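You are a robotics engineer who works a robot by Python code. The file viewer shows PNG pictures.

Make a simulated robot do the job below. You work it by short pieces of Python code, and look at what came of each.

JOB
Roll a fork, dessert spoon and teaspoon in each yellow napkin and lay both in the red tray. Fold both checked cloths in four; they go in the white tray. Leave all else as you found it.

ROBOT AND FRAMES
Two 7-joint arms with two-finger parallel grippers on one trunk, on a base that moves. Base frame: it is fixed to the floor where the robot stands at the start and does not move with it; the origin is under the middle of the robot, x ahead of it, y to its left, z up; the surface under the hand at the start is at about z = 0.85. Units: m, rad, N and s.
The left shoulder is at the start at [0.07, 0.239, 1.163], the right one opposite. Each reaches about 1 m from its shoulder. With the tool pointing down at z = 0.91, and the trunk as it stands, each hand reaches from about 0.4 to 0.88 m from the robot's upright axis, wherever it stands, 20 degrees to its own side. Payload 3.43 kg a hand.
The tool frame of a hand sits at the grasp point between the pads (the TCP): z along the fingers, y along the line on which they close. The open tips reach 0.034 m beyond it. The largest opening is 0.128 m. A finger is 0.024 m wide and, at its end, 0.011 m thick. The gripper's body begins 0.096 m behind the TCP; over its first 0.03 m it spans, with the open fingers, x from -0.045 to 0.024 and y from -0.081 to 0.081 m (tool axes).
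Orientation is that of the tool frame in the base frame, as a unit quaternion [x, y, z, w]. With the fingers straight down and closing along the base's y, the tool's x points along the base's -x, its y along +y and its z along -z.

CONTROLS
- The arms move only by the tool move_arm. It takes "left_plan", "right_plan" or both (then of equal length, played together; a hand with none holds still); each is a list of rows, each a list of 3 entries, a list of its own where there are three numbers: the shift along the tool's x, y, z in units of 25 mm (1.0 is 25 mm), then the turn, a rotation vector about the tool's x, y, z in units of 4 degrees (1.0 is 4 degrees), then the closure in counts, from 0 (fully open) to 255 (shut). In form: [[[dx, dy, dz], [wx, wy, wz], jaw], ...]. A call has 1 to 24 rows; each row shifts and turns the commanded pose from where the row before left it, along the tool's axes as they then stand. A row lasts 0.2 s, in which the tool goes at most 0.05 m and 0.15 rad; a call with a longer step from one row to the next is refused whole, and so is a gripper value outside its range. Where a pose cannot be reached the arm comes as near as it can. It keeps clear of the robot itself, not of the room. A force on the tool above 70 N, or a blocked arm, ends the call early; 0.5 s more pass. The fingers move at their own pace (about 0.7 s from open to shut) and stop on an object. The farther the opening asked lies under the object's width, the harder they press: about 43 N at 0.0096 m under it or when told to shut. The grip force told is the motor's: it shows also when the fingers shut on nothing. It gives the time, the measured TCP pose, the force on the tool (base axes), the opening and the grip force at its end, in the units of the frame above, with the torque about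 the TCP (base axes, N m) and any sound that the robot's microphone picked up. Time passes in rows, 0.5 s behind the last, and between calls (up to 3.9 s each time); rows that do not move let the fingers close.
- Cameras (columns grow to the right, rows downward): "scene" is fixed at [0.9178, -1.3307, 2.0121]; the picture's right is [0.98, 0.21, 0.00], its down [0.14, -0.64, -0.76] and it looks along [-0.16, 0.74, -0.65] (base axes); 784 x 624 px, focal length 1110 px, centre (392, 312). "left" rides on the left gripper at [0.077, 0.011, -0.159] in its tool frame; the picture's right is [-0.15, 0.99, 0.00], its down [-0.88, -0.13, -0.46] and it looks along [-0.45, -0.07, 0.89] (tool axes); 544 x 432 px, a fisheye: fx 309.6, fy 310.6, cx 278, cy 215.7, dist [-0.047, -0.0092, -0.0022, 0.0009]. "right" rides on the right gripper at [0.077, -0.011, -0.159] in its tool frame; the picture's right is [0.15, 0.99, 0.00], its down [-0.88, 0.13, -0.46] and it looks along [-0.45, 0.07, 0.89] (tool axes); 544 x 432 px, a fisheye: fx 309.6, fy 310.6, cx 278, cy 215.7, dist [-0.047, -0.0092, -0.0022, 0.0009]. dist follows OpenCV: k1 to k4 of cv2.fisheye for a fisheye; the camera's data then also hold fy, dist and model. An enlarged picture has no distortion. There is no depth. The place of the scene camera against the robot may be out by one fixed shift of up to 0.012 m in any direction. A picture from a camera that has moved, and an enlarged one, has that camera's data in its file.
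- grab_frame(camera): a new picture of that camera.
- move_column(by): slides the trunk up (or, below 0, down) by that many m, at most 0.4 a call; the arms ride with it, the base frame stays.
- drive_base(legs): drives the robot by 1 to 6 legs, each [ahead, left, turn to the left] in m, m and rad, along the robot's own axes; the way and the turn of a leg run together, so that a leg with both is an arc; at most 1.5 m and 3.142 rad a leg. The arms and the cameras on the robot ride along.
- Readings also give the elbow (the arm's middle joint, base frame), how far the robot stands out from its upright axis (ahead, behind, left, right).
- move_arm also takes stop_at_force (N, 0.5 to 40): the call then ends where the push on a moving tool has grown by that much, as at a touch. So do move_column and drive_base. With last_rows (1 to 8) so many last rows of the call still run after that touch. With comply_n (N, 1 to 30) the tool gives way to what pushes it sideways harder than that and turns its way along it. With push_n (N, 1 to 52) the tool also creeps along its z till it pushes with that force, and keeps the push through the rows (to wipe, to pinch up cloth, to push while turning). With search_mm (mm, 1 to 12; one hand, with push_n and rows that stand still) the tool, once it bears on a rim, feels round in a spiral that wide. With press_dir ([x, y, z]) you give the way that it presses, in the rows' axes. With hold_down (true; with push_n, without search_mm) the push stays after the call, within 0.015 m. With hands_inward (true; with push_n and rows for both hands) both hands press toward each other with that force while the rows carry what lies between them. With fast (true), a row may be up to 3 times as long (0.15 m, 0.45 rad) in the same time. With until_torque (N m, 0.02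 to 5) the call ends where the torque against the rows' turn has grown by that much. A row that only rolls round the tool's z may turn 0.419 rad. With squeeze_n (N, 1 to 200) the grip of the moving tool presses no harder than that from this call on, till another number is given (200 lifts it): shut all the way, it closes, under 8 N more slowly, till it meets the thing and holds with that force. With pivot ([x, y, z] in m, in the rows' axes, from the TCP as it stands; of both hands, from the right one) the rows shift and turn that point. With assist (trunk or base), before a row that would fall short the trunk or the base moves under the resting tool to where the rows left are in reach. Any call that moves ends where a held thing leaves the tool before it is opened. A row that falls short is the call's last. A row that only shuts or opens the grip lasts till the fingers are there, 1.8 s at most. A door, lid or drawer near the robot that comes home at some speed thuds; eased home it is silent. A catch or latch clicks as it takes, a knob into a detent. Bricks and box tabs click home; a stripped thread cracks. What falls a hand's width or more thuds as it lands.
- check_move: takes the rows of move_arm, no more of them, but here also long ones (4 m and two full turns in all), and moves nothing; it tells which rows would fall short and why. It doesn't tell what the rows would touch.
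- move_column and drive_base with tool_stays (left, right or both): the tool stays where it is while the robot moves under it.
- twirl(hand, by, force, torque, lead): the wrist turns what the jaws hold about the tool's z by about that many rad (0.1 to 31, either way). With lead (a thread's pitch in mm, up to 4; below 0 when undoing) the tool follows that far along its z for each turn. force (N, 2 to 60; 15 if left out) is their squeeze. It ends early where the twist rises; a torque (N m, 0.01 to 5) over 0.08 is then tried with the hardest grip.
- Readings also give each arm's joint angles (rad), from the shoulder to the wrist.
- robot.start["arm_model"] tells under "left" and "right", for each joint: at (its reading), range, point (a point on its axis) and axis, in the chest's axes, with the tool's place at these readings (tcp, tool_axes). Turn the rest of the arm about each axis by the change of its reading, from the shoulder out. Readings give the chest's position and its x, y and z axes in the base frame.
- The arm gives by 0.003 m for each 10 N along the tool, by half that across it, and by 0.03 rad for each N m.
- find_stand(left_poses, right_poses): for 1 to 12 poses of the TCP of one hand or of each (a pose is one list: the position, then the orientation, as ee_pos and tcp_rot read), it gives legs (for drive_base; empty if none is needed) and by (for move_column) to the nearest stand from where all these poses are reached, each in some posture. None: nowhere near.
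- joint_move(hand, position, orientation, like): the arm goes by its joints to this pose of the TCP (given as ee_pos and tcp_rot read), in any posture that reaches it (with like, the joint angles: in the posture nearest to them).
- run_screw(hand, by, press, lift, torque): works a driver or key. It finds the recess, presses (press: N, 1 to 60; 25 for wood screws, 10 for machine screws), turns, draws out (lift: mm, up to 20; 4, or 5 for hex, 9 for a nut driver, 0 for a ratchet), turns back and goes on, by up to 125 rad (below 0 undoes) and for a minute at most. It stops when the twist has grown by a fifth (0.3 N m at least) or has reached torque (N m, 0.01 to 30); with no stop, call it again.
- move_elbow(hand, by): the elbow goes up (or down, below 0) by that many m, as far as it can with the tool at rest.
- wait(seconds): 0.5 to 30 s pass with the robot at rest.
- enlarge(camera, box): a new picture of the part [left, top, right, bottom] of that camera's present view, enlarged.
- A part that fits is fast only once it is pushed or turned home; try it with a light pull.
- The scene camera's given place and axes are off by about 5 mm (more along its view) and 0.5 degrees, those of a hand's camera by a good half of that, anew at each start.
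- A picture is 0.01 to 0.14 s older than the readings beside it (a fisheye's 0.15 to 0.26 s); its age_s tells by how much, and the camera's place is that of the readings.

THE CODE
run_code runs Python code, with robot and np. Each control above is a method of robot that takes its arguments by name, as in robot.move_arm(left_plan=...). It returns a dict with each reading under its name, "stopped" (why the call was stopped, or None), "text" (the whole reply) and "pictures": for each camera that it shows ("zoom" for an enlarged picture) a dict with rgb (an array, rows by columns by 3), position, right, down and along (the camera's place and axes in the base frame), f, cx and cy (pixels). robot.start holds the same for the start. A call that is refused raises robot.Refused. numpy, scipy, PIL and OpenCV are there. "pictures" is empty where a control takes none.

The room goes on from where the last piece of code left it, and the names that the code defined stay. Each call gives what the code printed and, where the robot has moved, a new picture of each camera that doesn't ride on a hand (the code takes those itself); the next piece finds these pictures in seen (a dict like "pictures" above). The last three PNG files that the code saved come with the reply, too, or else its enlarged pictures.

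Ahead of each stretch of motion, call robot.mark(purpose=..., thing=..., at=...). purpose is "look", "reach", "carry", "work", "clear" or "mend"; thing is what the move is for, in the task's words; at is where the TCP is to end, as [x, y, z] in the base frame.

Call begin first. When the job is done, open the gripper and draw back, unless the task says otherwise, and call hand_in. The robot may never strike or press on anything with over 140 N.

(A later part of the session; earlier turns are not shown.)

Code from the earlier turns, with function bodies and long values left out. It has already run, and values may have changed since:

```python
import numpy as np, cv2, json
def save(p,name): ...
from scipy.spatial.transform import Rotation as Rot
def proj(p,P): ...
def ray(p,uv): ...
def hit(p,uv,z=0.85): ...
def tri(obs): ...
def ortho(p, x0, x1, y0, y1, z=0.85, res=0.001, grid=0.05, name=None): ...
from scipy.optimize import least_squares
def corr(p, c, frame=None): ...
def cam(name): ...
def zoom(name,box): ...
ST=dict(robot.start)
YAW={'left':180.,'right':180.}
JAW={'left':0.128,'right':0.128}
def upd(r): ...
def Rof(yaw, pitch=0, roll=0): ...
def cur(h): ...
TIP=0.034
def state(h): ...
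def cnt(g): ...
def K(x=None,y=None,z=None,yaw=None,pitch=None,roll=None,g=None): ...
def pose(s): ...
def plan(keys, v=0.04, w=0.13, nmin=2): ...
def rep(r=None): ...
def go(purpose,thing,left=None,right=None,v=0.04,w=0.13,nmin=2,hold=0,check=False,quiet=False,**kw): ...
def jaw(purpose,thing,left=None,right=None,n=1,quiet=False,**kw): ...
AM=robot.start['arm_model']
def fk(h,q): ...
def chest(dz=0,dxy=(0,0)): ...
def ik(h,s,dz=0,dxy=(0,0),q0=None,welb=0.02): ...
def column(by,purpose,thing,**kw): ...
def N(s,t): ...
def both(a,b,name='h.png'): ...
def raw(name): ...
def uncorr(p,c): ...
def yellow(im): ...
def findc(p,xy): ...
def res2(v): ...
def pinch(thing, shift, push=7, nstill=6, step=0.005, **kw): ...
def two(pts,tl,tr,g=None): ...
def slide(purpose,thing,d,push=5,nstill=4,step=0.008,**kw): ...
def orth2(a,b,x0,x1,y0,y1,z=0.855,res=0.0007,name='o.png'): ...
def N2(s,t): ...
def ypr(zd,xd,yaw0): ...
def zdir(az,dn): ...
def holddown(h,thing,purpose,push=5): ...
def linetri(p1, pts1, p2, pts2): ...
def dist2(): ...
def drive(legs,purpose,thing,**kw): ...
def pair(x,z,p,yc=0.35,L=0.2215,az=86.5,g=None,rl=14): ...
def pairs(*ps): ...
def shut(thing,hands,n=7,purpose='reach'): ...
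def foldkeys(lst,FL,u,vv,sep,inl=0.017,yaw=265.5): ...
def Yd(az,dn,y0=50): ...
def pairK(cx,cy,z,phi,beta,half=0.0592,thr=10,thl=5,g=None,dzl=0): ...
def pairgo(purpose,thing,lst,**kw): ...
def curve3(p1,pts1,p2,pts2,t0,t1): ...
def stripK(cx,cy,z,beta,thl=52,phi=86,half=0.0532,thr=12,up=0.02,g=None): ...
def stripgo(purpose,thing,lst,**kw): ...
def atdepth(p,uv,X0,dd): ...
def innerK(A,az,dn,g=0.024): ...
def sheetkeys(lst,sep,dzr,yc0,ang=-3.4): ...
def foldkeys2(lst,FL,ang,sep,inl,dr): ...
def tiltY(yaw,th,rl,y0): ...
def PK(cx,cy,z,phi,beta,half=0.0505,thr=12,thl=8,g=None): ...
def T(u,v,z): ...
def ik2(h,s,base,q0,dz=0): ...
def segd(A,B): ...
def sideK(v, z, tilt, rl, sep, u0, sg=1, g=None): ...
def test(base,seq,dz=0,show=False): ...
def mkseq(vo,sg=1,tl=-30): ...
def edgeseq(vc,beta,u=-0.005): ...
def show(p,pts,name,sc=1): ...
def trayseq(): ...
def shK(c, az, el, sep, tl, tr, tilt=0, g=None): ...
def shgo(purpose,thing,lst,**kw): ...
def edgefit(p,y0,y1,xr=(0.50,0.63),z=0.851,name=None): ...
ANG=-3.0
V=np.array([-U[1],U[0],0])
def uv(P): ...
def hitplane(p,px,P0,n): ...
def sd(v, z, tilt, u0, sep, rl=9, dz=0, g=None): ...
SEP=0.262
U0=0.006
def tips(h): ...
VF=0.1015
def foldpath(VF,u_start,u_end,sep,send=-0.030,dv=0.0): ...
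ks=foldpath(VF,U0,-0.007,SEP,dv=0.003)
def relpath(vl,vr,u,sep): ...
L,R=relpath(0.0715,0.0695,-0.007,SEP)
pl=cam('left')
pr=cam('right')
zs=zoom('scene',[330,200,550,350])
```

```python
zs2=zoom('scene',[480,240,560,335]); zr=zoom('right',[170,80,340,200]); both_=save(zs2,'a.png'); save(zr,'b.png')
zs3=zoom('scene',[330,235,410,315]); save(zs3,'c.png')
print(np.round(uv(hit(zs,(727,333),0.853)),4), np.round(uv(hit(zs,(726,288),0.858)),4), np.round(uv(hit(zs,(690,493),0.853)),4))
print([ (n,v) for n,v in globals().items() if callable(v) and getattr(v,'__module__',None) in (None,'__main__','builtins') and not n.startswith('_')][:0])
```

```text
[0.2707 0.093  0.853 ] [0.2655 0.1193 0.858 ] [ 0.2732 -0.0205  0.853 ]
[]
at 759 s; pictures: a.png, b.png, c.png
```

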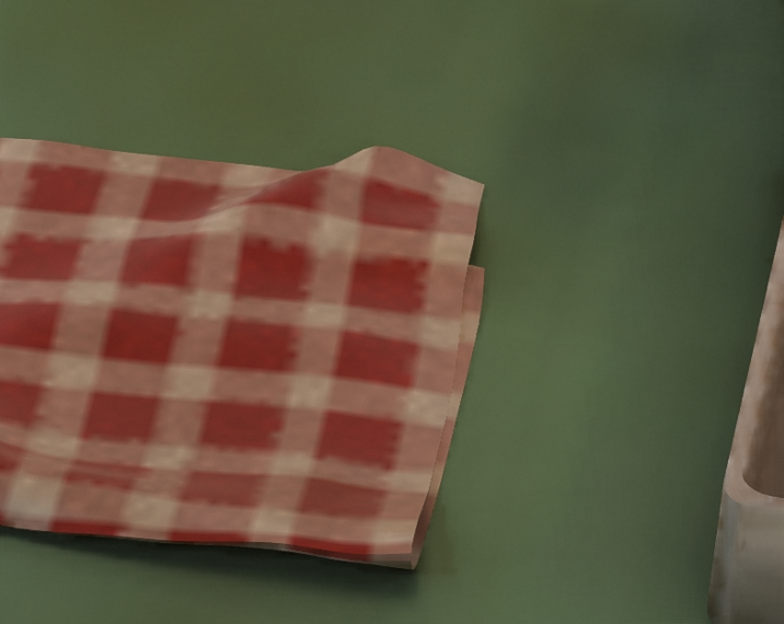

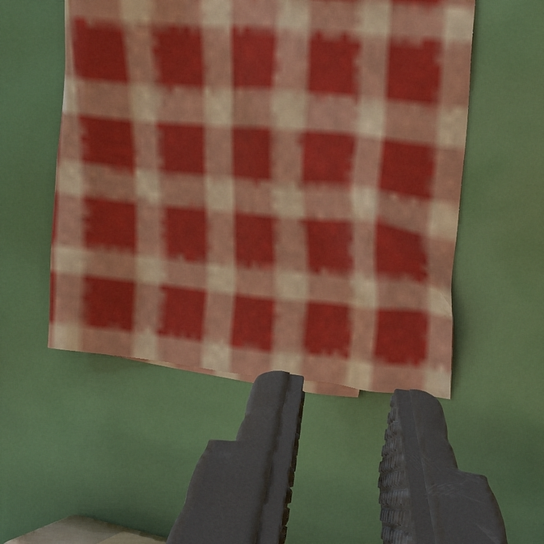

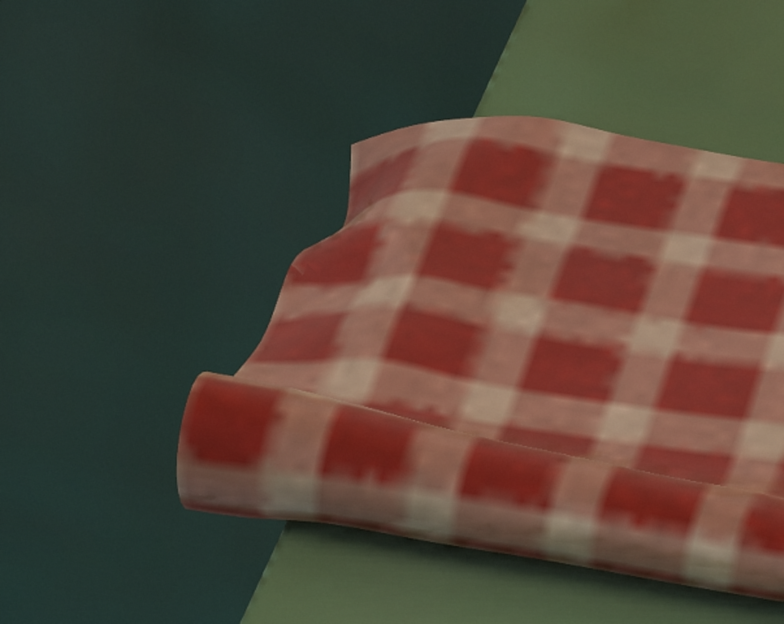

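```python
P0=T(0.24,0.035,0.864)
go('mend','red checked cloth',right=[K(*T(0.245,0.06,0.91),177,-3,-6,0.004),K(*P0,177,0,0,0.004)],v=0.025,quiet=True)
slide('mend','red checked cloth',{'right':(-V*0.028)[:2]},push=3,nstill=5,step=0.006)
zs=zoom('scene',[330,220,550,370]); save(zs,'a.png'); pr=cam('right'); save(pr,'b.png')
```

```text
right joints allow a turn about the tool's z of: [4.189, -1.745]
l tip [0.5668 0.1315 0.9602] ypr [360.    8.6 -20.2] gap 0.0204 gF 0.1 F [1.0, -0.7, -0.2] elb [0.328, 0.4851, 1.2949] q [ 1.64  0.65 -1.87  2.26 -1.63  0.96  0.97]
r tip [ 0.8054 -0.0058  0.8585] ypr [1.769e+02 0.000e+00 1.000e-01] gap 0.0035 gF 0.1 F [-0.5, 1.4, 1.6] elb [0.8569, -0.309, 1.276] q [ 1.6   0.66 -2.04  1.91 -1.71  1.14 -1.23]
at 765 s; pictures: scene, a.png, b.png
```

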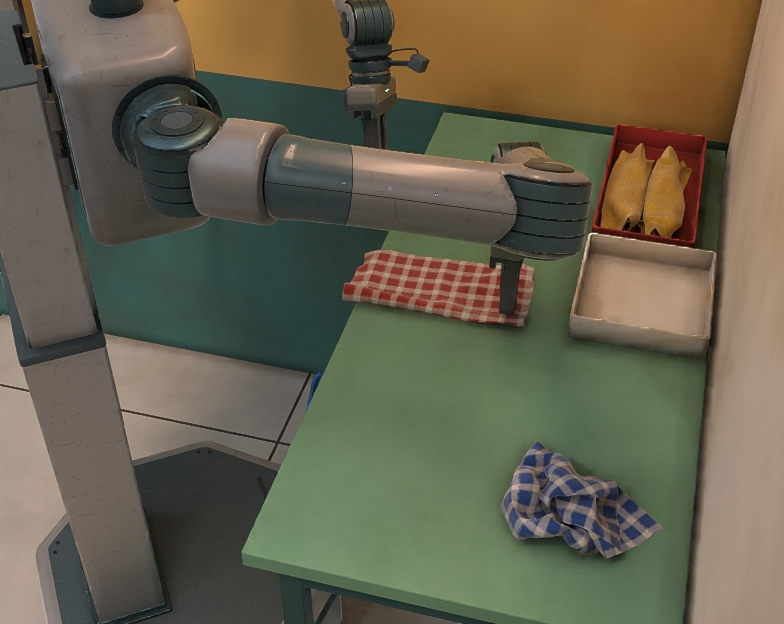

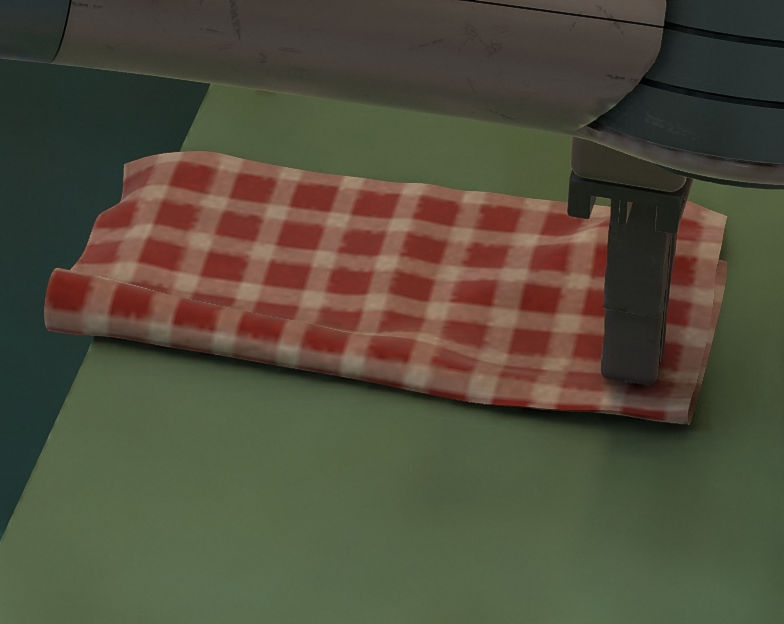

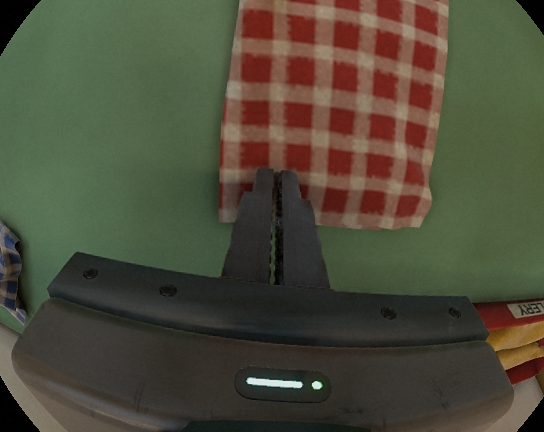

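```python
slide('mend','red checked cloth',{'right':(-V*0.024)[:2]},push=5,nstill=6,step=0.006)
zs=zoom('scene',[330,220,550,370]); save(zs,'a.png'); pr=cam('right'); save(pr,'b.png')
```

```text
right joints allow a turn about the tool's z of: [4.189, -1.745]
l tip [0.5666 0.1315 0.9602] ypr [360.    8.6 -20.2] gap 0.0204 gF 0.0 F [0.7, -0.8, -0.4] elb [0.328, 0.4851, 1.2949] q [ 1.64  0.65 -1.87  2.26 -1.63  0.96  0.97]
r tip [ 0.8044 -0.0289  0.8518] ypr [1.769e+02 1.000e-01 1.000e-01] gap 0.0034 gF 0.1 F [0.2, 1.9, 1.9] elb [0.856, -0.331, 1.272] q [ 1.59  0.71 -2.05  1.95 -1.75  1.13 -1.22]
at 767 s; pictures: scene, a.png, b.png
```

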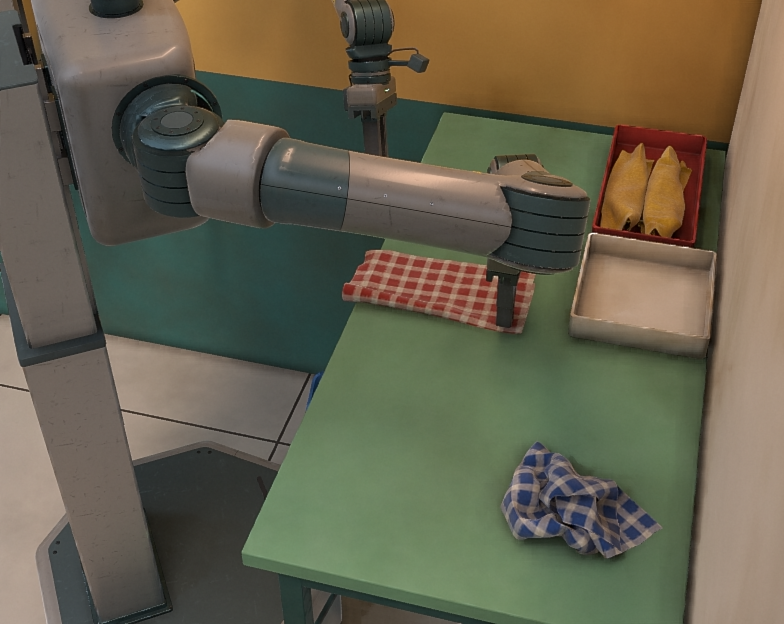

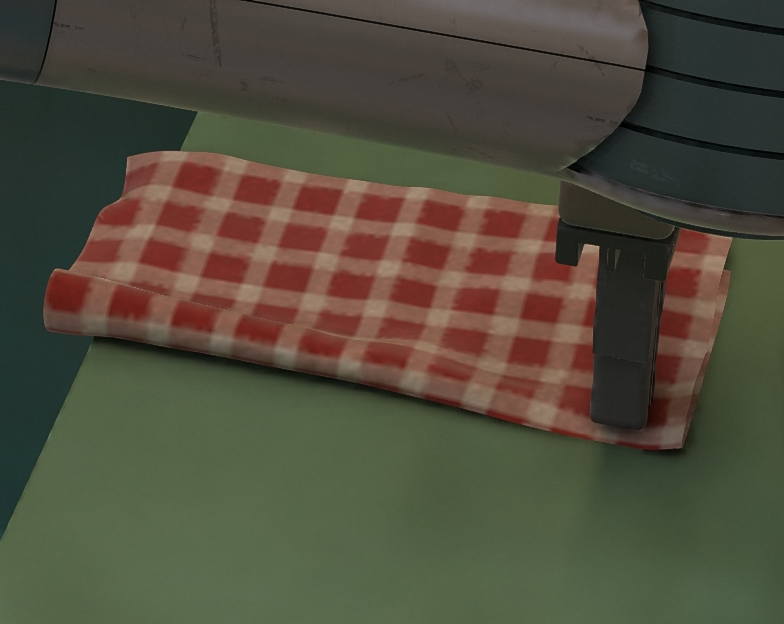

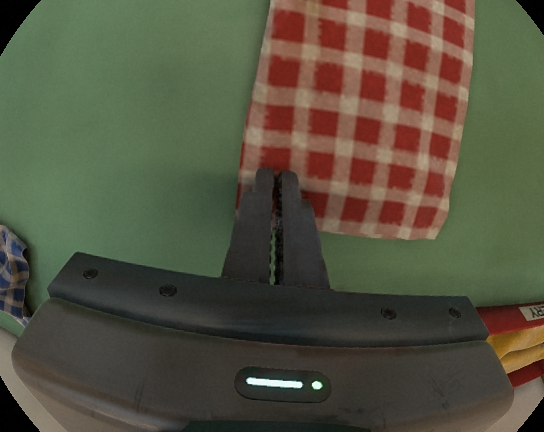

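```python
zr=zoom('right',[300,160,470,270]); save(zr,'b.png'); zs2=zoom('scene',[480,250,560,345]); save(zs2,'a.png')
ortho(pr,0.70,0.88,-0.08,0.14,z=0.855,res=0.0004,grid=0.02,name='o.png')
```

```text
at 767 s; pictures: b.png, a.png, o.png
```

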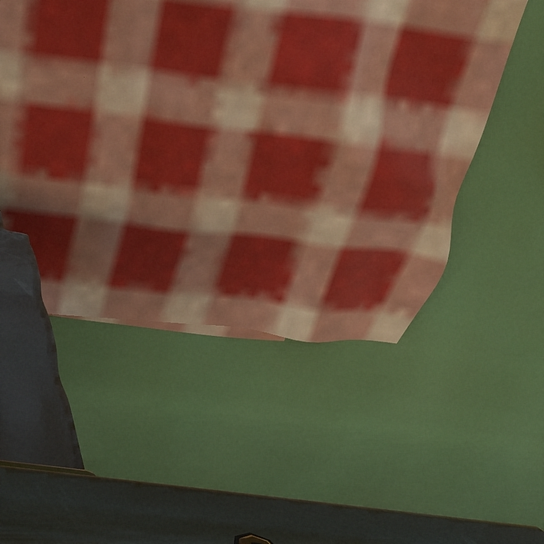

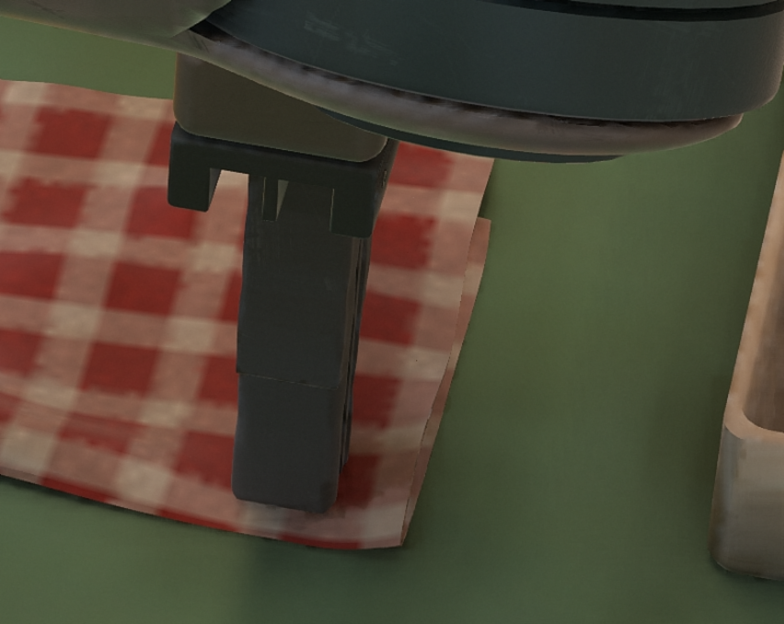

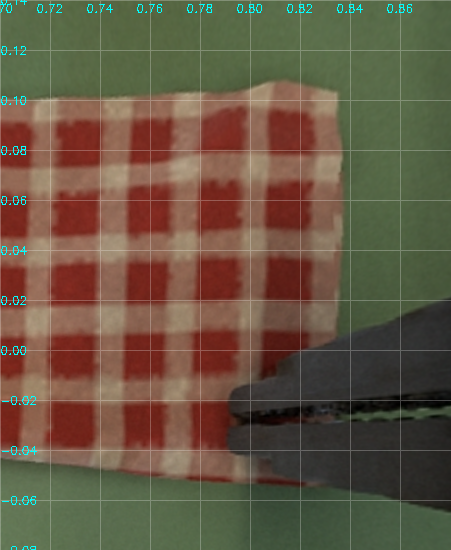

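```python
def eK(u,vc,z,beta,half=0.0525,thr=11,thl=8,g=None):
    c=T(u,vc,z); return pairK(c[0],c[1],z,90+ANG,beta,half,thr,thl,g)
def test2(base,seq,dz=0,show=False,q7l=1.8,q7r=-1.0):
    ql=np.array([1.0,0.7,-1.2,2.1,-1.0,1.0,q7l]); qr=np.array([1.0,0.7,-1.2,2.1,-1.0,1.0,q7r]); worst=0; dm=9
    for i,(l,r) in enumerate(seq):
        l=np.array([x if x is not None else 0 for x in l]); r=np.array([x if x is not None else 0 for x in r])
        el,ql,Pl=ik2('left',l,base,ql,dz); er,qr,Pr=ik2('right',r,base,qr,dz); d=segd(Pl,Pr)
        worst=max(worst,el,er); dm=min(dm,d)
        if show: print(i,round(el,3),round(er,3),round(d,3),np.round(ql,2),np.round(qr,2),np.round(Pl[1],2),np.round(Pr[1],2))
    return float(round(worst,3))
def eseq(b): return [eK(-0.05,0.037,0.93,40),eK(-0.05,0.037,0.86,b-10),eK(-0.04,0.037,0.845,b),eK(-0.002,0.037,0.845,b),eK(-0.002,0.037,0.88,b),eK(0.06,0.037,1.0,50)]
for xb in (0.0,-0.08,-0.16):
    for dz in (0,-0.12,-0.24):
        print(xb,dz,[(b,test2((xb,0.05,0),eseq(b),dz)) for b in (70,80,90,100)])
test2((-0.12,0.05,0),eseq(90),-0.12,show=True)
```

```text
0.0 0 [(70, 1.195), (80, 1.531), (90, 1.866), (100, 2.2)]
0.0 -0.12 [(70, 0.877), (80, 1.207), (90, 1.537), (100, 1.867)]
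0.0 -0.24 [(70, 0.67), (80, 0.949), (90, 1.246), (100, 1.551)]
-0.08 0 [(70, 1.046), (80, 1.384), (90, 1.723), (100, 1.185)]
-0.08 -0.12 [(70, 0.756), (80, 1.09), (90, 1.426), (100, 1.762)]
-0.08 -0.24 [(70, 0.407), (80, 0.735), (90, 1.066), (100, 1.399)]
-0.16 0 [(70, 0.907), (80, 1.247), (90, 1.234), (100, 1.177)]
-0.16 -0.12 [(70, 0.645), (80, 0.983), (90, 1.321), (100, 1.66)]
-0.16 -0.24 [(70, 0.333), (80, 0.666), (90, 1.003), (100, 1.34)]
0 0.001 0.0 0.116 [ 1.26  0.49 -1.27  2.16 -2.41  1.63  2.95] [ 1.41  0.57 -1.46  2.2  -2.37  1.52  0.02] [0.33 0.46 1.05] [ 0.33 -0.39  1.1 ]
1 1.009 0.472 0.109 [ 1.18  0.58 -1.5   2.21 -2.81  1.4   2.95] [ 1.74 -0.02 -2.52  2.18 -2.81  1.83  1.08] [0.3  0.5  1.02] [ 0.38 -0.16  1.21]
2 1.373 0.691 0.105 [ 1.22  0.58 -1.56  2.16 -2.81  1.31  2.95] [ 1.64 -0.07 -2.52  2.06 -2.81  1.96  1.08] [0.31 0.5  1.03] [ 0.38 -0.14  1.16]
3 1.325 0.721 0.104 [ 1.25  0.57 -1.58  2.05 -2.81  1.22  2.95] [ 1.66 -0.05 -2.52  1.97 -2.81  1.84  1.04] [0.31 0.49 1.04] [ 0.38 -0.15  1.17]
4 1.236 0.648 0.106 [ 1.28  0.57 -1.56  2.1  -2.81  1.27  2.95] [ 1.74 -0.04 -2.52  2.04 -2.81  1.84  1.05] [0.32 0.49 1.05] [ 0.38 -0.15  1.2 ]
5 0.0 0.0 0.116 [ 1.45  0.48 -1.39  1.91 -2.44  1.39  2.89] [ 1.92  0.49 -2.01  1.97 -2.34  1.04  0.21] [0.35 0.46 1.12] [ 0.33 -0.36  1.28]
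at 767 s; pictures: none, as the robot has not moved
```

```python
def eK(u,vc,z,beta,half=0.0525,th=18,g=None):
    return shK(T(u,vc,z),90+ANG,0,2*half,th,th,beta,g)
def eseq(b,th=18): return [eK(-0.05,0.037,0.93,40,th=th),eK(-0.05,0.037,0.86,b-10,th=th),eK(-0.04,0.037,0.845,b,th=th),eK(-0.002,0.037,0.845,b,th=th),eK(-0.002,0.037,0.88,b,th=th),eK(0.06,0.037,1.0,50,th=th)]
for xb in (0.05,0.0,-0.08,-0.16):
    for dz in (0,-0.12,-0.24):
        print(xb,dz,[(b,test2((xb,0.06,0),eseq(b),dz,q7l=0,q7r=0)) for b in (60,70,80,90,100)])
test2((-0.08,0.06,0),eseq(85),-0.12,show=True,q7l=0,q7r=0)
```

```text
0.05 0 [(60, 0.649), (70, 0.81), (80, 1.046), (90, 1.314), (100, 1.597)]
0.05 -0.12 [(60, 0.73), (70, 0.689), (80, 0.842), (90, 1.104), (100, 1.394)]
0.05 -0.24 [(60, 1.01), (70, 1.068), (80, 1.085), (90, 1.074), (100, 1.244)]
0.0 0 [(60, 0.307), (70, 0.161), (80, 0.017), (90, 0.017), (100, 0.017)]
0.0 -0.12 [(60, 0.426), (70, 0.572), (80, 0.728), (90, 0.977), (100, 1.262)]
0.0 -0.24 [(60, 0.676), (70, 0.756), (80, 0.837), (90, 0.815), (100, 1.028)]
-0.08 0 [(60, 0.322), (70, 0.196), (80, 0.026), (90, 0.001), (100, 0.001)]
-0.08 -0.12 [(60, 0.375), (70, 0.38), (80, 0.236), (90, 0.069), (100, 0.001)]
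-0.08 -0.24 [(60, 0.038), (70, 0.344), (80, 0.516), (90, 0.672), (100, 0.85)]
-0.16 0 [(60, 0.248), (70, 0.217), (80, 0.043), (90, 0.001), (100, 0.001)]
-0.16 -0.12 [(60, 0.284), (70, 0.268), (80, 0.242), (90, 0.074), (100, 0.001)]
-0.16 -0.24 [(60, 0.0), (70, 0.307), (80, 0.287), (90, 0.276), (100, 0.111)]
0 0.0 0.001 0.126 [ 1.29  0.6  -1.35  2.28 -2.37  1.42 -0.11] [ 1.29  0.67 -1.34  2.35 -2.4   1.48 -0.03] [0.35 0.52 1.07] [ 0.34 -0.42  1.07]
1 0.112 0.156 0.134 [-0.1  -0.35 -0.06  2.28 -2.81  1.01 -2.11] [-0.13 -0.35 -0.    2.32 -2.81  0.98 -2.1 ] [-0.01  0.15  0.76] [-0.03 -0.03  0.76]
2 0.0 0.0 0.126 [-0.16 -0.35 -0.06  2.17 -2.67  0.72 -2.31] [-0.19 -0.35 -0.03  2.21 -2.73  0.68 -2.26] [-0.04  0.15  0.76] [-0.05 -0.03  0.76]
3 0.0 0.0 0.126 [-0.07 -0.35 -0.04  2.08 -2.68  0.71 -2.29] [-0.09 -0.34 -0.    2.13 -2.75  0.68 -2.23] [0.   0.15 0.76] [-0.01 -0.04  0.75]
4 0.0 0.013 0.126 [-0.03 -0.35 -0.06  2.15 -2.78  0.8  -2.2 ] [-0.06 -0.35 -0.01  2.2  -2.81  0.77 -2.17] [0.01 0.15 0.76] [ 0.   -0.03  0.76]
5 0.0 0.0 0.126 [ 0.77  0.02 -0.38  2.04 -2.81  1.81 -1.13] [ 0.76  0.11 -0.36  2.11 -2.81  1.84 -1.05] [0.31 0.3  0.87] [ 0.31 -0.22  0.87]
at 767 s; pictures: none, as the robot has not moved
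```

```python
def oK(c,beta,half=0.0525,th=8,az=None,g=None,gl=None):
    # both cameras outward
    az=90+ANG if az is None else az
    a=np.radians(az); e=np.array([np.cos(a),np.sin(a),0]); f=np.array([np.sin(a),-np.cos(a),0])
    d=np.array([0,0,-np.cos(np.radians(beta))])+f*np.sin(np.radians(beta)); t=np.radians(th); c=np.array(c,float)
    return K(*(c+e*half),*ypr(d*np.cos(t)-e*np.sin(t),e,az+360),g if gl is None else gl),K(*(c-e*half),*ypr(d*np.cos(t)+e*np.sin(t),-e,az+180),g)
def test3(base,seq,dz=0,show=False,ql=None,qr=None):
    ql=np.array([1.0,0.7,-1.2,2.1,0.5,-1.2,0.0]) if ql is None else ql; qr=np.array([1.0,0.7,-1.2,2.1,0.5,-1.2,0.0]) if qr is None else qr; worst=0
    for i,(l,r) in enumerate(seq):
        l=np.array([x if x is not None else 0 for x in l]); r=np.array([x if x is not None else 0 for x in r])
        el,ql,Pl=ik2('left',l,base,ql,dz); er,qr,Pr=ik2('right',r,base,qr,dz); d=segd(Pl,Pr); worst=max(worst,el,er)
        if show: print(i,round(el,3),round(er,3),round(d,3),np.round(ql,2),np.round(qr,2),np.round(Pl[1],2),np.round(Pr[1],2))
    return float(round(worst,3))
def eseq(b): return [oK(T(-0.06,0.037,0.90),b-15),oK(T(-0.04,0.037,0.845),b),oK(T(-0.002,0.037,0.845),b),oK(T(-0.002,0.037,0.88),b),oK(T(0.06,0.037,1.0),60),oK(T(0.12,0.037,1.14),35)]
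for xb in (0.05,0.0,-0.08):
    for dz in (0,-0.12):
        print(xb,dz,[(b,test3((xb,0.06,0),eseq(b),dz)) for b in (70,80,90,100)])
test3((-0.03,0.06,0),eseq(92),0,show=True)
tseq=[oK((0.90,0.068,1.14),25),oK((1.075,0.056,0.985),38),oK((0.97,0.063,0.88),35)]
test3((0.233,0.06,0),tseq,0,show=True)
```

```text
0.05 0 [(70, 0.144), (80, 0.0), (90, 0.0), (100, 0.001)]
0.05 -0.12 [(70, 0.697), (80, 1.101), (90, 1.101), (100, 1.101)]
0.0 0 [(70, 0.0), (80, 0.0), (90, 0.0), (100, 0.0)]
0.0 -0.12 [(70, 0.442), (80, 0.42), (90, 0.268), (100, 0.05)]
-0.08 0 [(70, 0.0), (80, 0.0), (90, 0.0), (100, 0.0)]
-0.08 -0.12 [(70, 0.0), (80, 0.0), (90, 0.0), (100, 0.0)]
0 0.0 0.0 0.114 [ 0.6   0.51 -1.6   2.2  -0.74 -1.48 -0.08] [ 0.59  0.55 -1.6   2.23 -0.77 -1.59 -0.05] [0.26 0.48 0.96] [ 0.25 -0.37  0.96]
1 0.0 0.0 0.114 [ 0.61  0.46 -1.77  1.84 -1.11 -1.44  0.26] [ 0.59  0.5  -1.77  1.87 -1.1  -1.54  0.26] [0.27 0.46 0.95] [ 0.26 -0.36  0.95]
2 0.0 0.0 0.114 [ 0.66  0.45 -1.75  1.78 -1.06 -1.39  0.3 ] [ 0.64  0.49 -1.75  1.81 -1.05 -1.49  0.3 ] [0.28 0.46 0.96] [ 0.27 -0.35  0.96]
3 0.0 0.0 0.114 [ 0.67  0.47 -1.72  1.88 -1.02 -1.4   0.21] [ 0.66  0.51 -1.72  1.92 -1.02 -1.5   0.21] [0.29 0.46 0.97] [ 0.28 -0.36  0.97]
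4 0.0 0.0 0.114 [ 0.92  0.46 -1.26  2.18  0.07 -1.53 -0.3 ] [ 0.9   0.53 -1.24  2.24  0.05 -1.6  -0.25] [0.37 0.46 1.05] [ 0.35 -0.37  1.05]
5 0.0 0.0 0.114 [ 1.22  0.25 -0.84  1.8   0.77 -1.85 -0.59] [ 1.2   0.34 -0.81  1.88  0.77 -1.9  -0.54] [0.45 0.38 1.16] [ 0.44 -0.3   1.15]
0 0.0 0.0 0.114 [ 1.42  0.44 -1.08  1.86  1.17 -1.75 -0.39] [ 1.44  0.39 -1.11  1.86  1.14 -1.79 -0.24] [0.7  0.46 1.24] [ 0.71 -0.32  1.24]
1 0.0 0.0 0.114 [ 1.21  0.33 -1.19  1.39  0.76 -1.23 -0.68] [ 1.23  0.33 -1.23  1.42  0.71 -1.28 -0.53] [0.7  0.41 1.15] [ 0.7  -0.29  1.15]
2 0.0 0.0 0.114 [ 1.06  0.45 -1.31  1.68  0.63 -1.24 -0.44] [ 1.09  0.42 -1.37  1.69  0.59 -1.3  -0.28] [0.66 0.46 1.09] [ 0.67 -0.32  1.1 ]
at 767 s; pictures: none, as the robot has not moved
```

```python
for px in [(103,204),(160,186),(172,228),(125,246)]: print('bin',np.round(hit(pl,px,0.28),2),np.round(hit(pl,px,0.0),2))
def leg(xt,yt,ht):
    x,y,h=ST['robot x, y, heading']; th=ht-h; d=Rot.from_euler('z',-(h+th/2)).apply([xt-x,yt-y,0])
    s=np.sinc(th/2/np.pi); return [float(d[0]/s),float(d[1]/s),float(th)]
print(leg(0,0,0), test3((0,0,0),eseq(92),0,show=True))
go('clear','red checked cloth',right=[K(z=0.94,g=0.02)],v=0.03,quiet=True)
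drive([leg(0,0,0)],'reach','red checked cloth')
pl=cam('left'); pr=cam('right'); both(pl,pr,'b.png')
print('after',edgefit(pl,-0.3,0.4),edgefit(pr,-0.4,0.3))
```

```text
bin [0.5  0.45 0.28] [0.46 0.54 0.  ]
bin [0.5  0.27 0.28] [0.46 0.3  0.  ]
bin [0.37 0.27 0.28] [0.29 0.3  0.  ]
bin [0.36 0.43 0.28] [0.28 0.51 0.  ]
0 0.0 0.0 0.114 [ 0.51  0.67 -1.57  2.31 -0.82 -1.43 -0.06] [ 0.58  0.38 -1.68  2.2  -0.81 -1.72 -0.09] [0.25 0.48 0.97] [ 0.3  -0.37  0.94]
1 0.0 0.0 0.114 [ 0.51  0.61 -1.71  1.94 -1.21 -1.39  0.28] [ 0.6   0.35 -1.85  1.84 -1.09 -1.67  0.2 ] [0.25 0.46 0.95] [ 0.3  -0.36  0.93]
2 0.0 0.0 0.114 [ 0.56  0.6  -1.69  1.88 -1.16 -1.34  0.31] [ 0.65  0.35 -1.82  1.79 -1.03 -1.62  0.24] [0.27 0.45 0.96] [ 0.32 -0.36  0.95]
3 0.0 0.0 0.114 [ 0.58  0.62 -1.66  1.99 -1.11 -1.35  0.23] [ 0.67  0.37 -1.79  1.89 -1.01 -1.63  0.16] [0.27 0.46 0.97] [ 0.32 -0.37  0.95]
4 0.0 0.0 0.114 [ 0.91  0.62 -1.28  2.32  0.08 -1.51 -0.26] [ 0.82  0.35 -1.21  2.24 -0.07 -1.75 -0.33] [0.37 0.46 1.06] [ 0.38 -0.36  1.01]
5 0.0 0.0 0.114 [ 1.24  0.44 -0.89  1.96  0.91 -1.81 -0.51] [ 1.23  0.24 -0.88  1.91  0.75 -1.96 -0.41] [0.46 0.4  1.17] [ 0.48 -0.32  1.16]
[-0.18636449028247104, 0.2140574752945287, -0.592] 0.0
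l tip [0.431  0.0441 0.9597] ypr [323.1  -5.  -21. ] gap 0.0204 gF 0.1 F [0.4, -0.9, -0.4] elb [0.435, 0.469, 1.295] q [ 1.64  0.65 -1.87  2.26 -1.62  0.96  0.97]
r tip [ 0.5357 -0.223   0.9391] ypr [1.426e+02 1.000e-01 1.000e-01] gap 0.0204 gF 0.1 F [0.2, 0.1, 0.2] elb [0.395, -0.512, 1.323] q [ 1.74  0.75 -2.    2.02 -1.6   1.23 -1.25]
[0.0002, 0.0023, -0.011]
after {'x_at_y0': 0.5726, 'ang': -0.92, 'n': 38, 'yr': array([0.11, 0.26])} {'x_at_y0': 0.5654, 'ang': -3.03, 'n': 35, 'yr': array([-0.13,  0.12])}
at 771 s; pictures: scene, b.png
```

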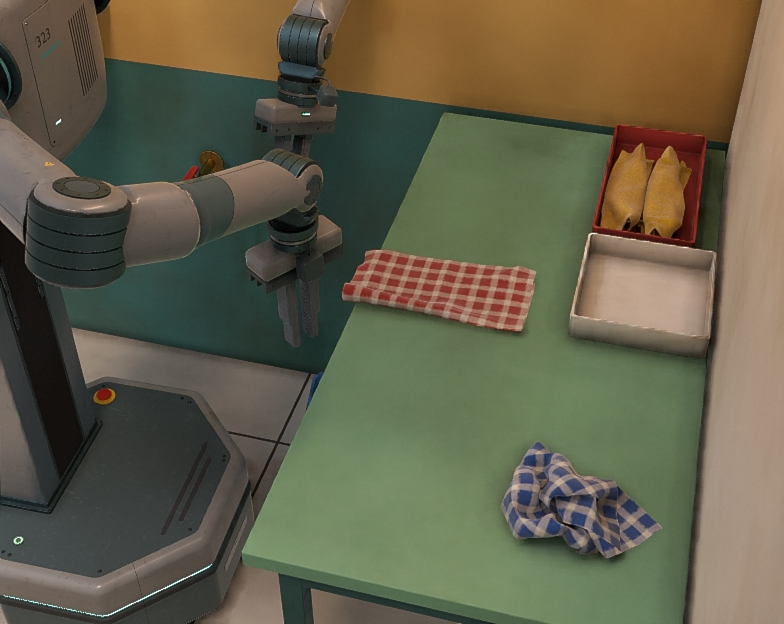

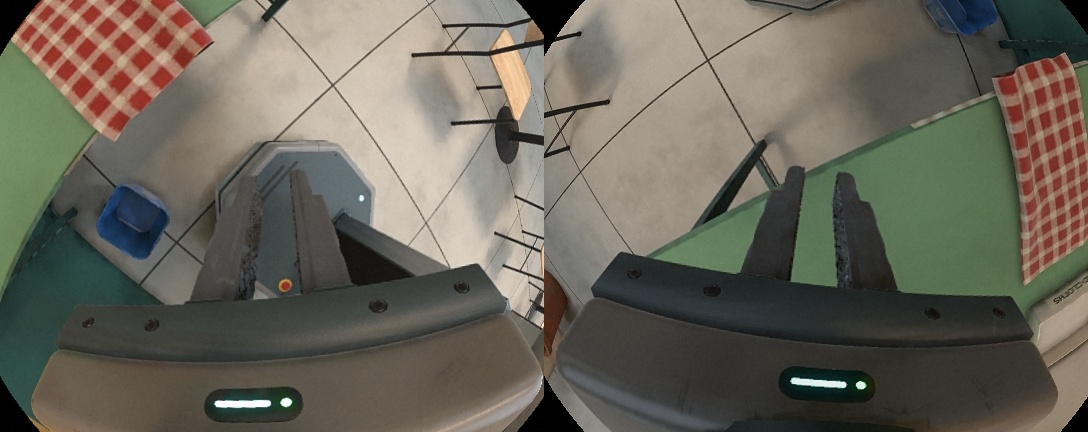

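```python
def BASE(): b=ST['robot x, y, heading']; return (b[0],b[1],np.degrees(b[2]))
def jplan(h,k,q0,show=True):
    k=np.array([0 if x is None else x for x in k]); e,q,P=ik2(h,k,BASE(),np.array(q0),ST['chest position'][2]-1.278)
    c,C=chest(); qa=np.array(ST[h+'_joint angles'])
    if show:
        print(h,round(e,4),np.round(q,2))
        for t in np.linspace(0,1,7):
            p,Q,pts=fk(h,qa+(q-qa)*t); print('  tip',np.round(C@(p+TIP*Q[:,2])+c,3),'elb',np.round(C@pts[3]+c,2))
    return q
def jmove(h,k,q,purpose,thing):
    p,R=pose(np.array([0 if x is None else x for x in k]))
    robot.mark(purpose=purpose,thing=thing,at=[float(x) for x in p])
    r=upd(robot.joint_move(hand=h,position=[float(x) for x in p],orientation=[float(x) for x in Rot.from_matrix(R).as_quat()],like=[float(x) for x in q]))
    YAW[h]=k[3]; YAW[h]=state(h)[3]; return r
kl,kr=oK(T(-0.075,0.037,0.91),78,half=0.056)
print(np.round(kl[:6],3),np.round(kr[:6],3))
ql=jplan('left',kl,[0.55,0.62,-1.6,2.2,-0.9,-1.4,0]); qr=jplan('right',kr,[0.6,0.4,-1.7,2.2,-0.85,-1.7,0])
```

```text
[ 4.96000e-01  9.70000e-02  9.10000e-01  4.49365e+02  7.78960e+01
 -1.09340e+01] [ 4.90000e-01 -1.50000e-02  9.10000e-01  2.69374e+02  7.80710e+01
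  5.06500e+00]
left 0.0 [ 0.5   0.69 -1.6   2.35 -0.87 -1.47 -0.07]
  tip [0.428 0.045 0.961] elb [0.44 0.47 1.3 ]
  tip [ 0.358 -0.054  0.983] elb [0.43 0.47 1.23]
  tip [ 0.343 -0.115  1.039] elb [0.41 0.47 1.16]
  tip [ 0.385 -0.127  1.081] elb [0.39 0.48 1.1 ]
  tip [ 0.452 -0.09   1.074] elb [0.35 0.48 1.05]
  tip [ 0.501 -0.011  1.009] elb [0.3  0.48 1.  ]
  tip [0.491 0.096 0.908] elb [0.24 0.48 0.97]
right 0.0 [ 0.57  0.38 -1.7   2.23 -0.86 -1.74 -0.12]
  tip [ 0.533 -0.222  0.942] elb [ 0.4  -0.51  1.32]
  tip [ 0.47  -0.047  0.912] elb [ 0.41 -0.49  1.26]
  tip [0.427 0.085 0.954] elb [ 0.42 -0.47  1.19]
  tip [0.435 0.149 1.016] elb [ 0.41 -0.45  1.12]
  tip [0.479 0.14  1.041] elb [ 0.38 -0.42  1.05]
  tip [0.514 0.076 0.999] elb [ 0.34 -0.4   0.98]
  tip [ 0.486 -0.016  0.908] elb [ 0.28 -0.37  0.93]
at 771 s; pictures: none, as the robot has not moved
```

```python
def wristpath(h,qb,tipb,bulge,n=16):
    c,C=chest(); qa=np.array(ST[h+'_joint angles']); pa,Ra=cur(h); ta=pa+TIP*Ra[:,2]; rg=np.array(AM[h]['range'])
    def F(q):
        p,Q,pts=fk(h,q); U_,_,V_=np.linalg.svd(Q); Q=U_@V_; return C@(p+TIP*Q[:,2])+c,C@Q,pts@C.T+c
    ea=ta-F(qa)[0]; eb=np.array(tipb)-F(qb)[0]; out=[]
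    for t in np.linspace(0,1,n+1)[1:]:
        s=t*t*(3-2*t)*0.6+0.4*t; q0=qa+(qb-qa)*s; tg=ta+(np.array(tipb)-ta)*s+np.array(bulge)*np.sin(np.pi*s); off=ea*(1-s)+eb*s
        r=least_squares(lambda x:np.r_[(F(np.r_[x,q0[4:]])[0]+off-tg)*20,0.3*(x-q0[:4])],np.clip(q0[:4],rg[:4,0]+0.06,rg[:4,1]-0.06),bounds=(rg[:4,0]+0.05,rg[:4,1]-0.05))
        q=np.r_[r.x,q0[4:]]; P,R,pts=F(q); out.append((P+off,Rot.from_matrix(R).as_matrix(),q,pts))
    return out
def rowsof(h,path,g):
    p,R=cur(h); rr=[]; gs=np.linspace(JAW[h],g,len(path)+1)[1:]
    for (t2,R2,*_),g_ in zip(path,gs):
        p2=t2-TIP*R2[:,2]
        rr.append([list(map(float,R.T@(p2-p)/0.025)),list(map(float,np.degrees(Rot.from_matrix(R.T@R2).as_rotvec())/4)),round(cnt(g_))]); p,R=p2,R2
    return rr
PL=wristpath('left',ql,kl[:3],[0,0.0,0.02],24); PR=wristpath('right',qr,kr[:3],[0,-0.0,0.02],24)
for a,b in list(zip(PL,PR))[1::3]: print(np.round(a[0],3),np.round(a[1][:,2],2),np.round(a[3][3],2),np.round(a[2],2),'|',np.round(b[0],3),np.round(b[1][:,2],2),np.round(b[3][3],2))
rl=rowsof('left',PL,0.045); rr=rowsof('right',PR,0.045)
print(max(np.linalg.norm(r[1]) for r in rl+rr)*4, max(np.linalg.norm(r[0]) for r in rl+rr)*0.025)
print(robot.check_move(left_plan=rl,right_plan=rr)['text'])
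```

```text
[0.434 0.046 0.96 ] [-0.09 -0.46 -0.88] [0.42 0.5  1.29] [ 1.62  0.72 -1.88  2.25 -1.59  0.86  0.93] | [ 0.534 -0.214  0.941] [ 0.02  0.15 -0.99] [ 0.38 -0.54  1.32]
[0.441 0.052 0.961] [-0.06 -0.68 -0.73] [0.37 0.55 1.25] [ 1.52  0.89 -1.89  2.24 -1.51  0.6   0.82] | [ 0.529 -0.191  0.944] [ 0.09  0.46 -0.88] [ 0.32 -0.58  1.29]
[0.45  0.059 0.961] [ 0.08 -0.86 -0.5 ] [0.31 0.59 1.21] [ 1.33  1.04 -1.87  2.25 -1.41  0.26  0.67] | [ 0.523 -0.163  0.946] [ 0.23  0.73 -0.64] [ 0.27 -0.61  1.25]
[0.46  0.067 0.957] [ 0.32 -0.9  -0.28] [0.27 0.6  1.17] [ 1.09  1.1  -1.84  2.27 -1.29 -0.12  0.51] | [ 0.516 -0.13   0.946] [ 0.43  0.83 -0.36] [ 0.25 -0.62  1.2 ]
[0.471 0.076 0.948] [ 0.58 -0.8  -0.15] [0.25 0.6  1.12] [ 0.86  1.07 -1.79  2.3  -1.17 -0.51  0.34] | [ 0.508 -0.096  0.94 ] [ 0.64  0.75 -0.15] [ 0.26 -0.59  1.13]
[0.48  0.084 0.936] [ 0.78 -0.61 -0.11] [0.24 0.57 1.06] [ 0.68  0.96 -1.73  2.34 -1.05 -0.88  0.18] | [ 0.501 -0.065  0.931] [ 0.83  0.55 -0.08] [ 0.27 -0.54  1.05]
[0.489 0.091 0.922] [ 0.91 -0.4  -0.14] [0.24 0.53 1.01] [ 0.56  0.83 -1.66  2.36 -0.95 -1.2   0.05] | [ 0.495 -0.038  0.92 ] [ 0.94  0.32 -0.11] [ 0.28 -0.46  0.98]
[0.495 0.096 0.912] [ 0.95 -0.23 -0.2 ] [0.24 0.49 0.98] [ 0.51  0.71 -1.61  2.36 -0.88 -1.42 -0.05] | [ 0.491 -0.019  0.912] [ 0.97  0.13 -0.19] [ 0.28 -0.39  0.94]
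11.428872278571063 0.014307750763382013
every row is in reach
at 771 s; pictures: scene
```

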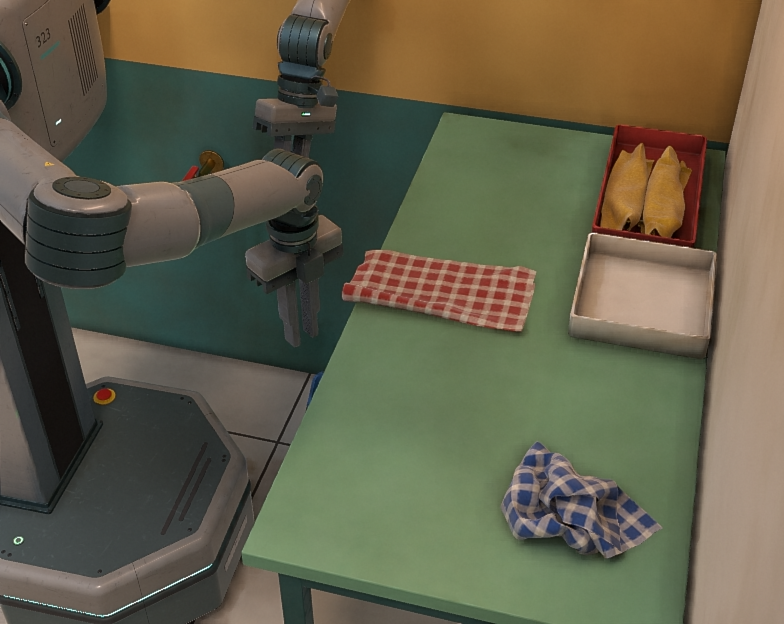

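```python
def elbmax(pts):
    S,E,W=pts[1],pts[3],pts[5]; n=(W-S)/np.linalg.norm(W-S); c=S+n*((E-S)@n); r=np.linalg.norm(E-c); return c[1]+r*np.sqrt(1-n[1]**2)
PL=wristpath('left',ql,kl[:3],[0.02,-0.13,0.03],24); PR=wristpath('right',qr,kr[:3],[0,-0.10,0.03],24)
for a,b in list(zip(PL,PR))[1::3]: print(np.round(a[0],3),np.round(a[1][:,2],2),np.round(a[3][3],2),round(elbmax(a[3]),3),np.round(a[2],2),'|',np.round(b[0],3),np.round(b[1][:,2],2),np.round(b[3][3],2),round(np.linalg.norm(a[0]-b[0]),3))
rl=rowsof('left',PL,0.045); rr=rowsof('right',PR,0.045)
print(max(np.linalg.norm(r[1]) for r in rl+rr)*4, max(np.linalg.norm(r[0]) for r in rl+rr)*0.025)
print(robot.check_move(left_plan=rl,right_plan=rr)['text'])
```

```text
[0.437 0.028 0.962] [-0.1  -0.47 -0.88] [0.43 0.48 1.28] 0.489 [ 1.61  0.68 -1.87  2.23 -1.59  0.86  0.93] | [ 0.534 -0.228  0.942] [ 0.03  0.15 -0.99] [ 0.37 -0.55  1.32] 0.274
[ 0.45  -0.007  0.966] [-0.1  -0.69 -0.72] [0.41 0.5  1.25] 0.507 [ 1.5   0.74 -1.85  2.17 -1.51  0.6   0.82] | [ 0.529 -0.237  0.948] [ 0.14  0.46 -0.88] [ 0.28 -0.61  1.29] 0.244
[ 0.466 -0.043  0.969] [-0.02 -0.89 -0.46] [0.39 0.51 1.19] 0.518 [ 1.32  0.77 -1.82  2.12 -1.41  0.26  0.67] | [ 0.523 -0.241  0.954] [ 0.35  0.69 -0.63] [ 0.2  -0.65  1.25] 0.207
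[ 0.48  -0.061  0.967] [ 0.19 -0.96 -0.19] [0.37 0.51 1.13] 0.519 [ 1.11  0.78 -1.8   2.12 -1.29 -0.12  0.51] | [ 0.516 -0.228  0.955] [ 0.57  0.73 -0.39] [ 0.17 -0.65  1.23] 0.172
[ 0.489 -0.047  0.958] [ 0.48 -0.88 -0.03] [0.33 0.51 1.07] 0.515 [ 0.89  0.77 -1.77  2.16 -1.17 -0.51  0.34] | [ 0.508 -0.191  0.95 ] [ 0.74  0.65 -0.2 ] [ 0.2  -0.64  1.18] 0.146
[ 0.494 -0.005  0.943] [ 0.74 -0.68 -0.02] [0.29 0.51 1.02] 0.509 [ 0.71  0.75 -1.72  2.24 -1.05 -0.88  0.18] | [ 0.501 -0.133  0.937] [ 0.87  0.49 -0.11] [ 0.24 -0.58  1.08] 0.129
[0.496 0.046 0.926] [ 0.9  -0.43 -0.11] [0.26 0.5  0.99] 0.499 [ 0.58  0.73 -1.67  2.31 -0.95 -1.2   0.05] | [ 0.495 -0.072  0.923] [ 0.95  0.29 -0.13] [ 0.27 -0.49  0.99] 0.119
[0.496 0.088 0.913] [ 0.95 -0.23 -0.19] [0.24 0.49 0.97] 0.488 [ 0.51  0.7  -1.61  2.35 -0.88 -1.42 -0.05] | [ 0.491 -0.025  0.912] [ 0.97  0.13 -0.19] [ 0.28 -0.39  0.94] 0.113
11.887794523978368 0.023812503326040242
every row is in reach
at 771 s; pictures: scene
```

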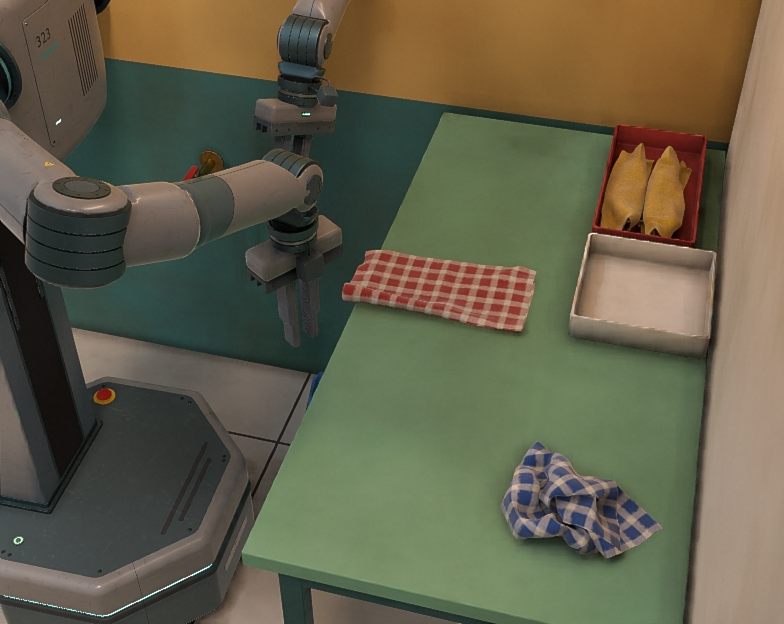

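```python
def runpath(purpose,thing,paths,g,split=None,yaw=None):
    rows={h:rowsof(h,p,g) for h,p in paths.items()}; N=len(next(iter(rows.values()))); h0=list(paths)[-1]
    mx=max(np.linalg.norm(r[1]) for h in rows for r in rows[h])*4; assert mx<8.5,mx
    robot.mark(purpose=purpose,thing=thing,at=[float(x) for x in paths[h0][-1][0]-TIP*paths[h0][-1][1][:,2]])
    ed=[0]+(split or [])+[N]
    for a,b in zip(ed[:-1],ed[1:]):
        r=upd(robot.move_arm(**{h+'_plan':rows[h][a:b] for h in rows}))
        if r.get('stopped'): break
    for h in rows:
        JAW[h]=g
        if yaw: YAW[h]=yaw[h]
        YAW[h]=state(h)[3]
    rep(r); return r
PL=wristpath('left',ql,kl[:3],[0.02,-0.13,0.03],36); PR=wristpath('right',qr,kr[:3],[0,-0.10,0.03],36)
runpath('reach','red checked cloth',{'left':PL,'right':PR},0.045,[24],{'left':kl[3],'right':kr[3]})
pl=cam('left'); pr=cam('right'); both(pl,pr,'b.png')
```

```text
left hand out of reach, approached as far as the arm can: row 9 (row 9: the arm would meet the robot's body; short by 0.007 m and 0.035 rad) | left joints allow a turn about the tool's z of: [4.189, 0.0] | right joints allow a turn about the tool's z of: [4.363, -3.142]
l tip [0.4951 0.0695 0.9194] ypr [450.1  80.9 -19.4] gap 0.0414 gF 0.1 F [0.8, -1.1, 0.9] elb [-0.086, 0.184, 0.882] q [-0.45 -0.12 -0.18  2.34 -2.78  0.55  1.09]
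r tip [ 0.4916 -0.039   0.9156] ypr [275.3  80.   10.1] gap 0.0414 gF 0.1 F [1.9, -3.1, -0.2] elb [0.254, -0.422, 0.937] q [ 0.51  0.51 -1.62  2.28 -0.9  -1.54 -0.23]
at 779 s; pictures: scene, b.png
```

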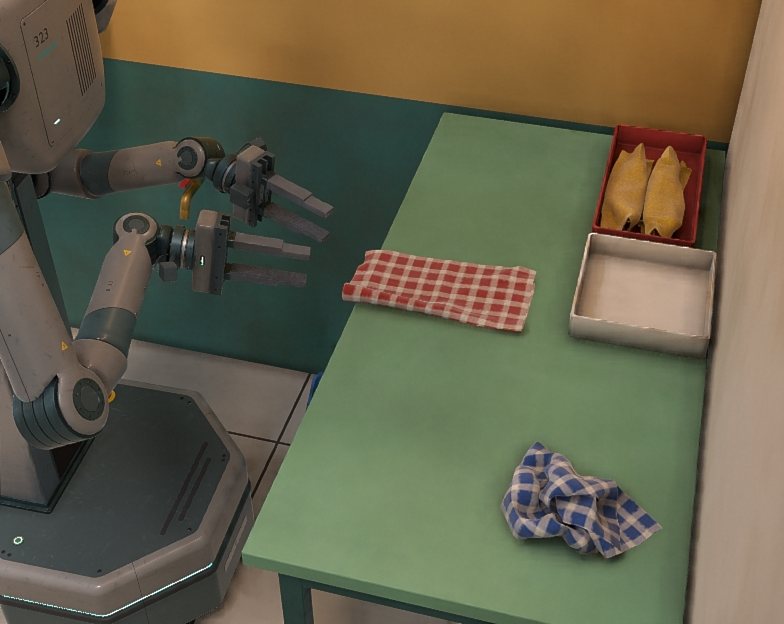

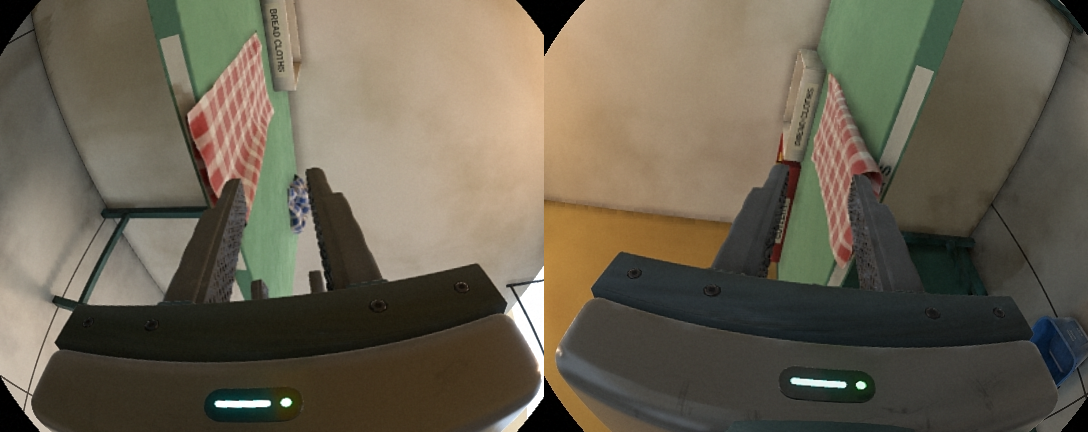

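```python
kl2=oK(T(-0.085,0.06,0.92),80,half=0.08,th=10)[0]
ql=jplan('left',kl2,[0.55,0.62,-1.6,2.2,-0.9,-1.4,0])
print(np.round(state('right'),3))
```

```text
left 0.0001 [ 0.52  0.85 -1.65  2.4  -0.94 -1.38  0.04]
  tip [0.492 0.069 0.922] elb [-0.09  0.18  0.88]
  tip [ 0.482 -0.009  1.075] elb [-0.02  0.24  0.86]
  tip [ 0.439 -0.034  1.161] elb [0.04 0.31 0.85]
  tip [ 0.423 -0.027  1.177] elb [0.1  0.37 0.87]
  tip [ 0.441 -0.009  1.13 ] elb [0.16 0.43 0.9 ]
  tip [0.471 0.037 1.033] elb [0.2  0.49 0.95]
  tip [0.481 0.143 0.919] elb [0.22 0.54 1.01]
[ 4.92000e-01 -3.90000e-02  9.16000e-01  2.75331e+02  8.00160e+01
  1.00870e+01  4.50000e-02]
at 779 s; pictures: none, as the robot has not moved
```

```python
kl2=oK(T(-0.075,0.042,0.90),82,half=0.062,th=8)[0]
ql=jplan('left',kl2,[0.55,0.62,-1.6,2.2,-0.9,-1.4,0])
r=jmove('left',kl2,ql,'reach','red checked cloth'); rep(r)
pl=cam('left'); pr=cam('right'); both(pl,pr,'b.png')
```

```text
left 0.0 [ 0.49  0.71 -1.64  2.29 -0.99 -1.44  0.02]
  tip [0.492 0.069 0.922] elb [-0.09  0.18  0.88]
  tip [ 0.486 -0.011  1.07 ] elb [-0.03  0.23  0.86]
  tip [ 0.45  -0.038  1.154] elb [0.04 0.29 0.85]
  tip [ 0.437 -0.036  1.167] elb [0.1  0.34 0.86]
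  tip [ 0.454 -0.025  1.118] elb [0.15 0.39 0.89]
  tip [0.48  0.012 1.017] elb [0.2  0.44 0.92]
  tip [0.489 0.106 0.899] elb [0.23 0.49 0.97]
l tip [0.4962 0.1076 0.9001] ypr [449.8  81.9 -10.8] gap 0.0414 gF 0.0 F [0.5, -0.8, 1.1] elb [0.221, 0.495, 0.966] q [ 0.44  0.72 -1.57  2.29 -0.99 -1.4  -0.  ]
r tip [ 0.4916 -0.0383  0.9156] ypr [275.4  80.1  10.1] gap 0.0414 gF 0.0 F [2.0, -3.4, -0.1] elb [0.253, -0.422, 0.938] q [ 0.51  0.51 -1.62  2.28 -0.9  -1.54 -0.23]
at 784 s; pictures: scene, b.png
```

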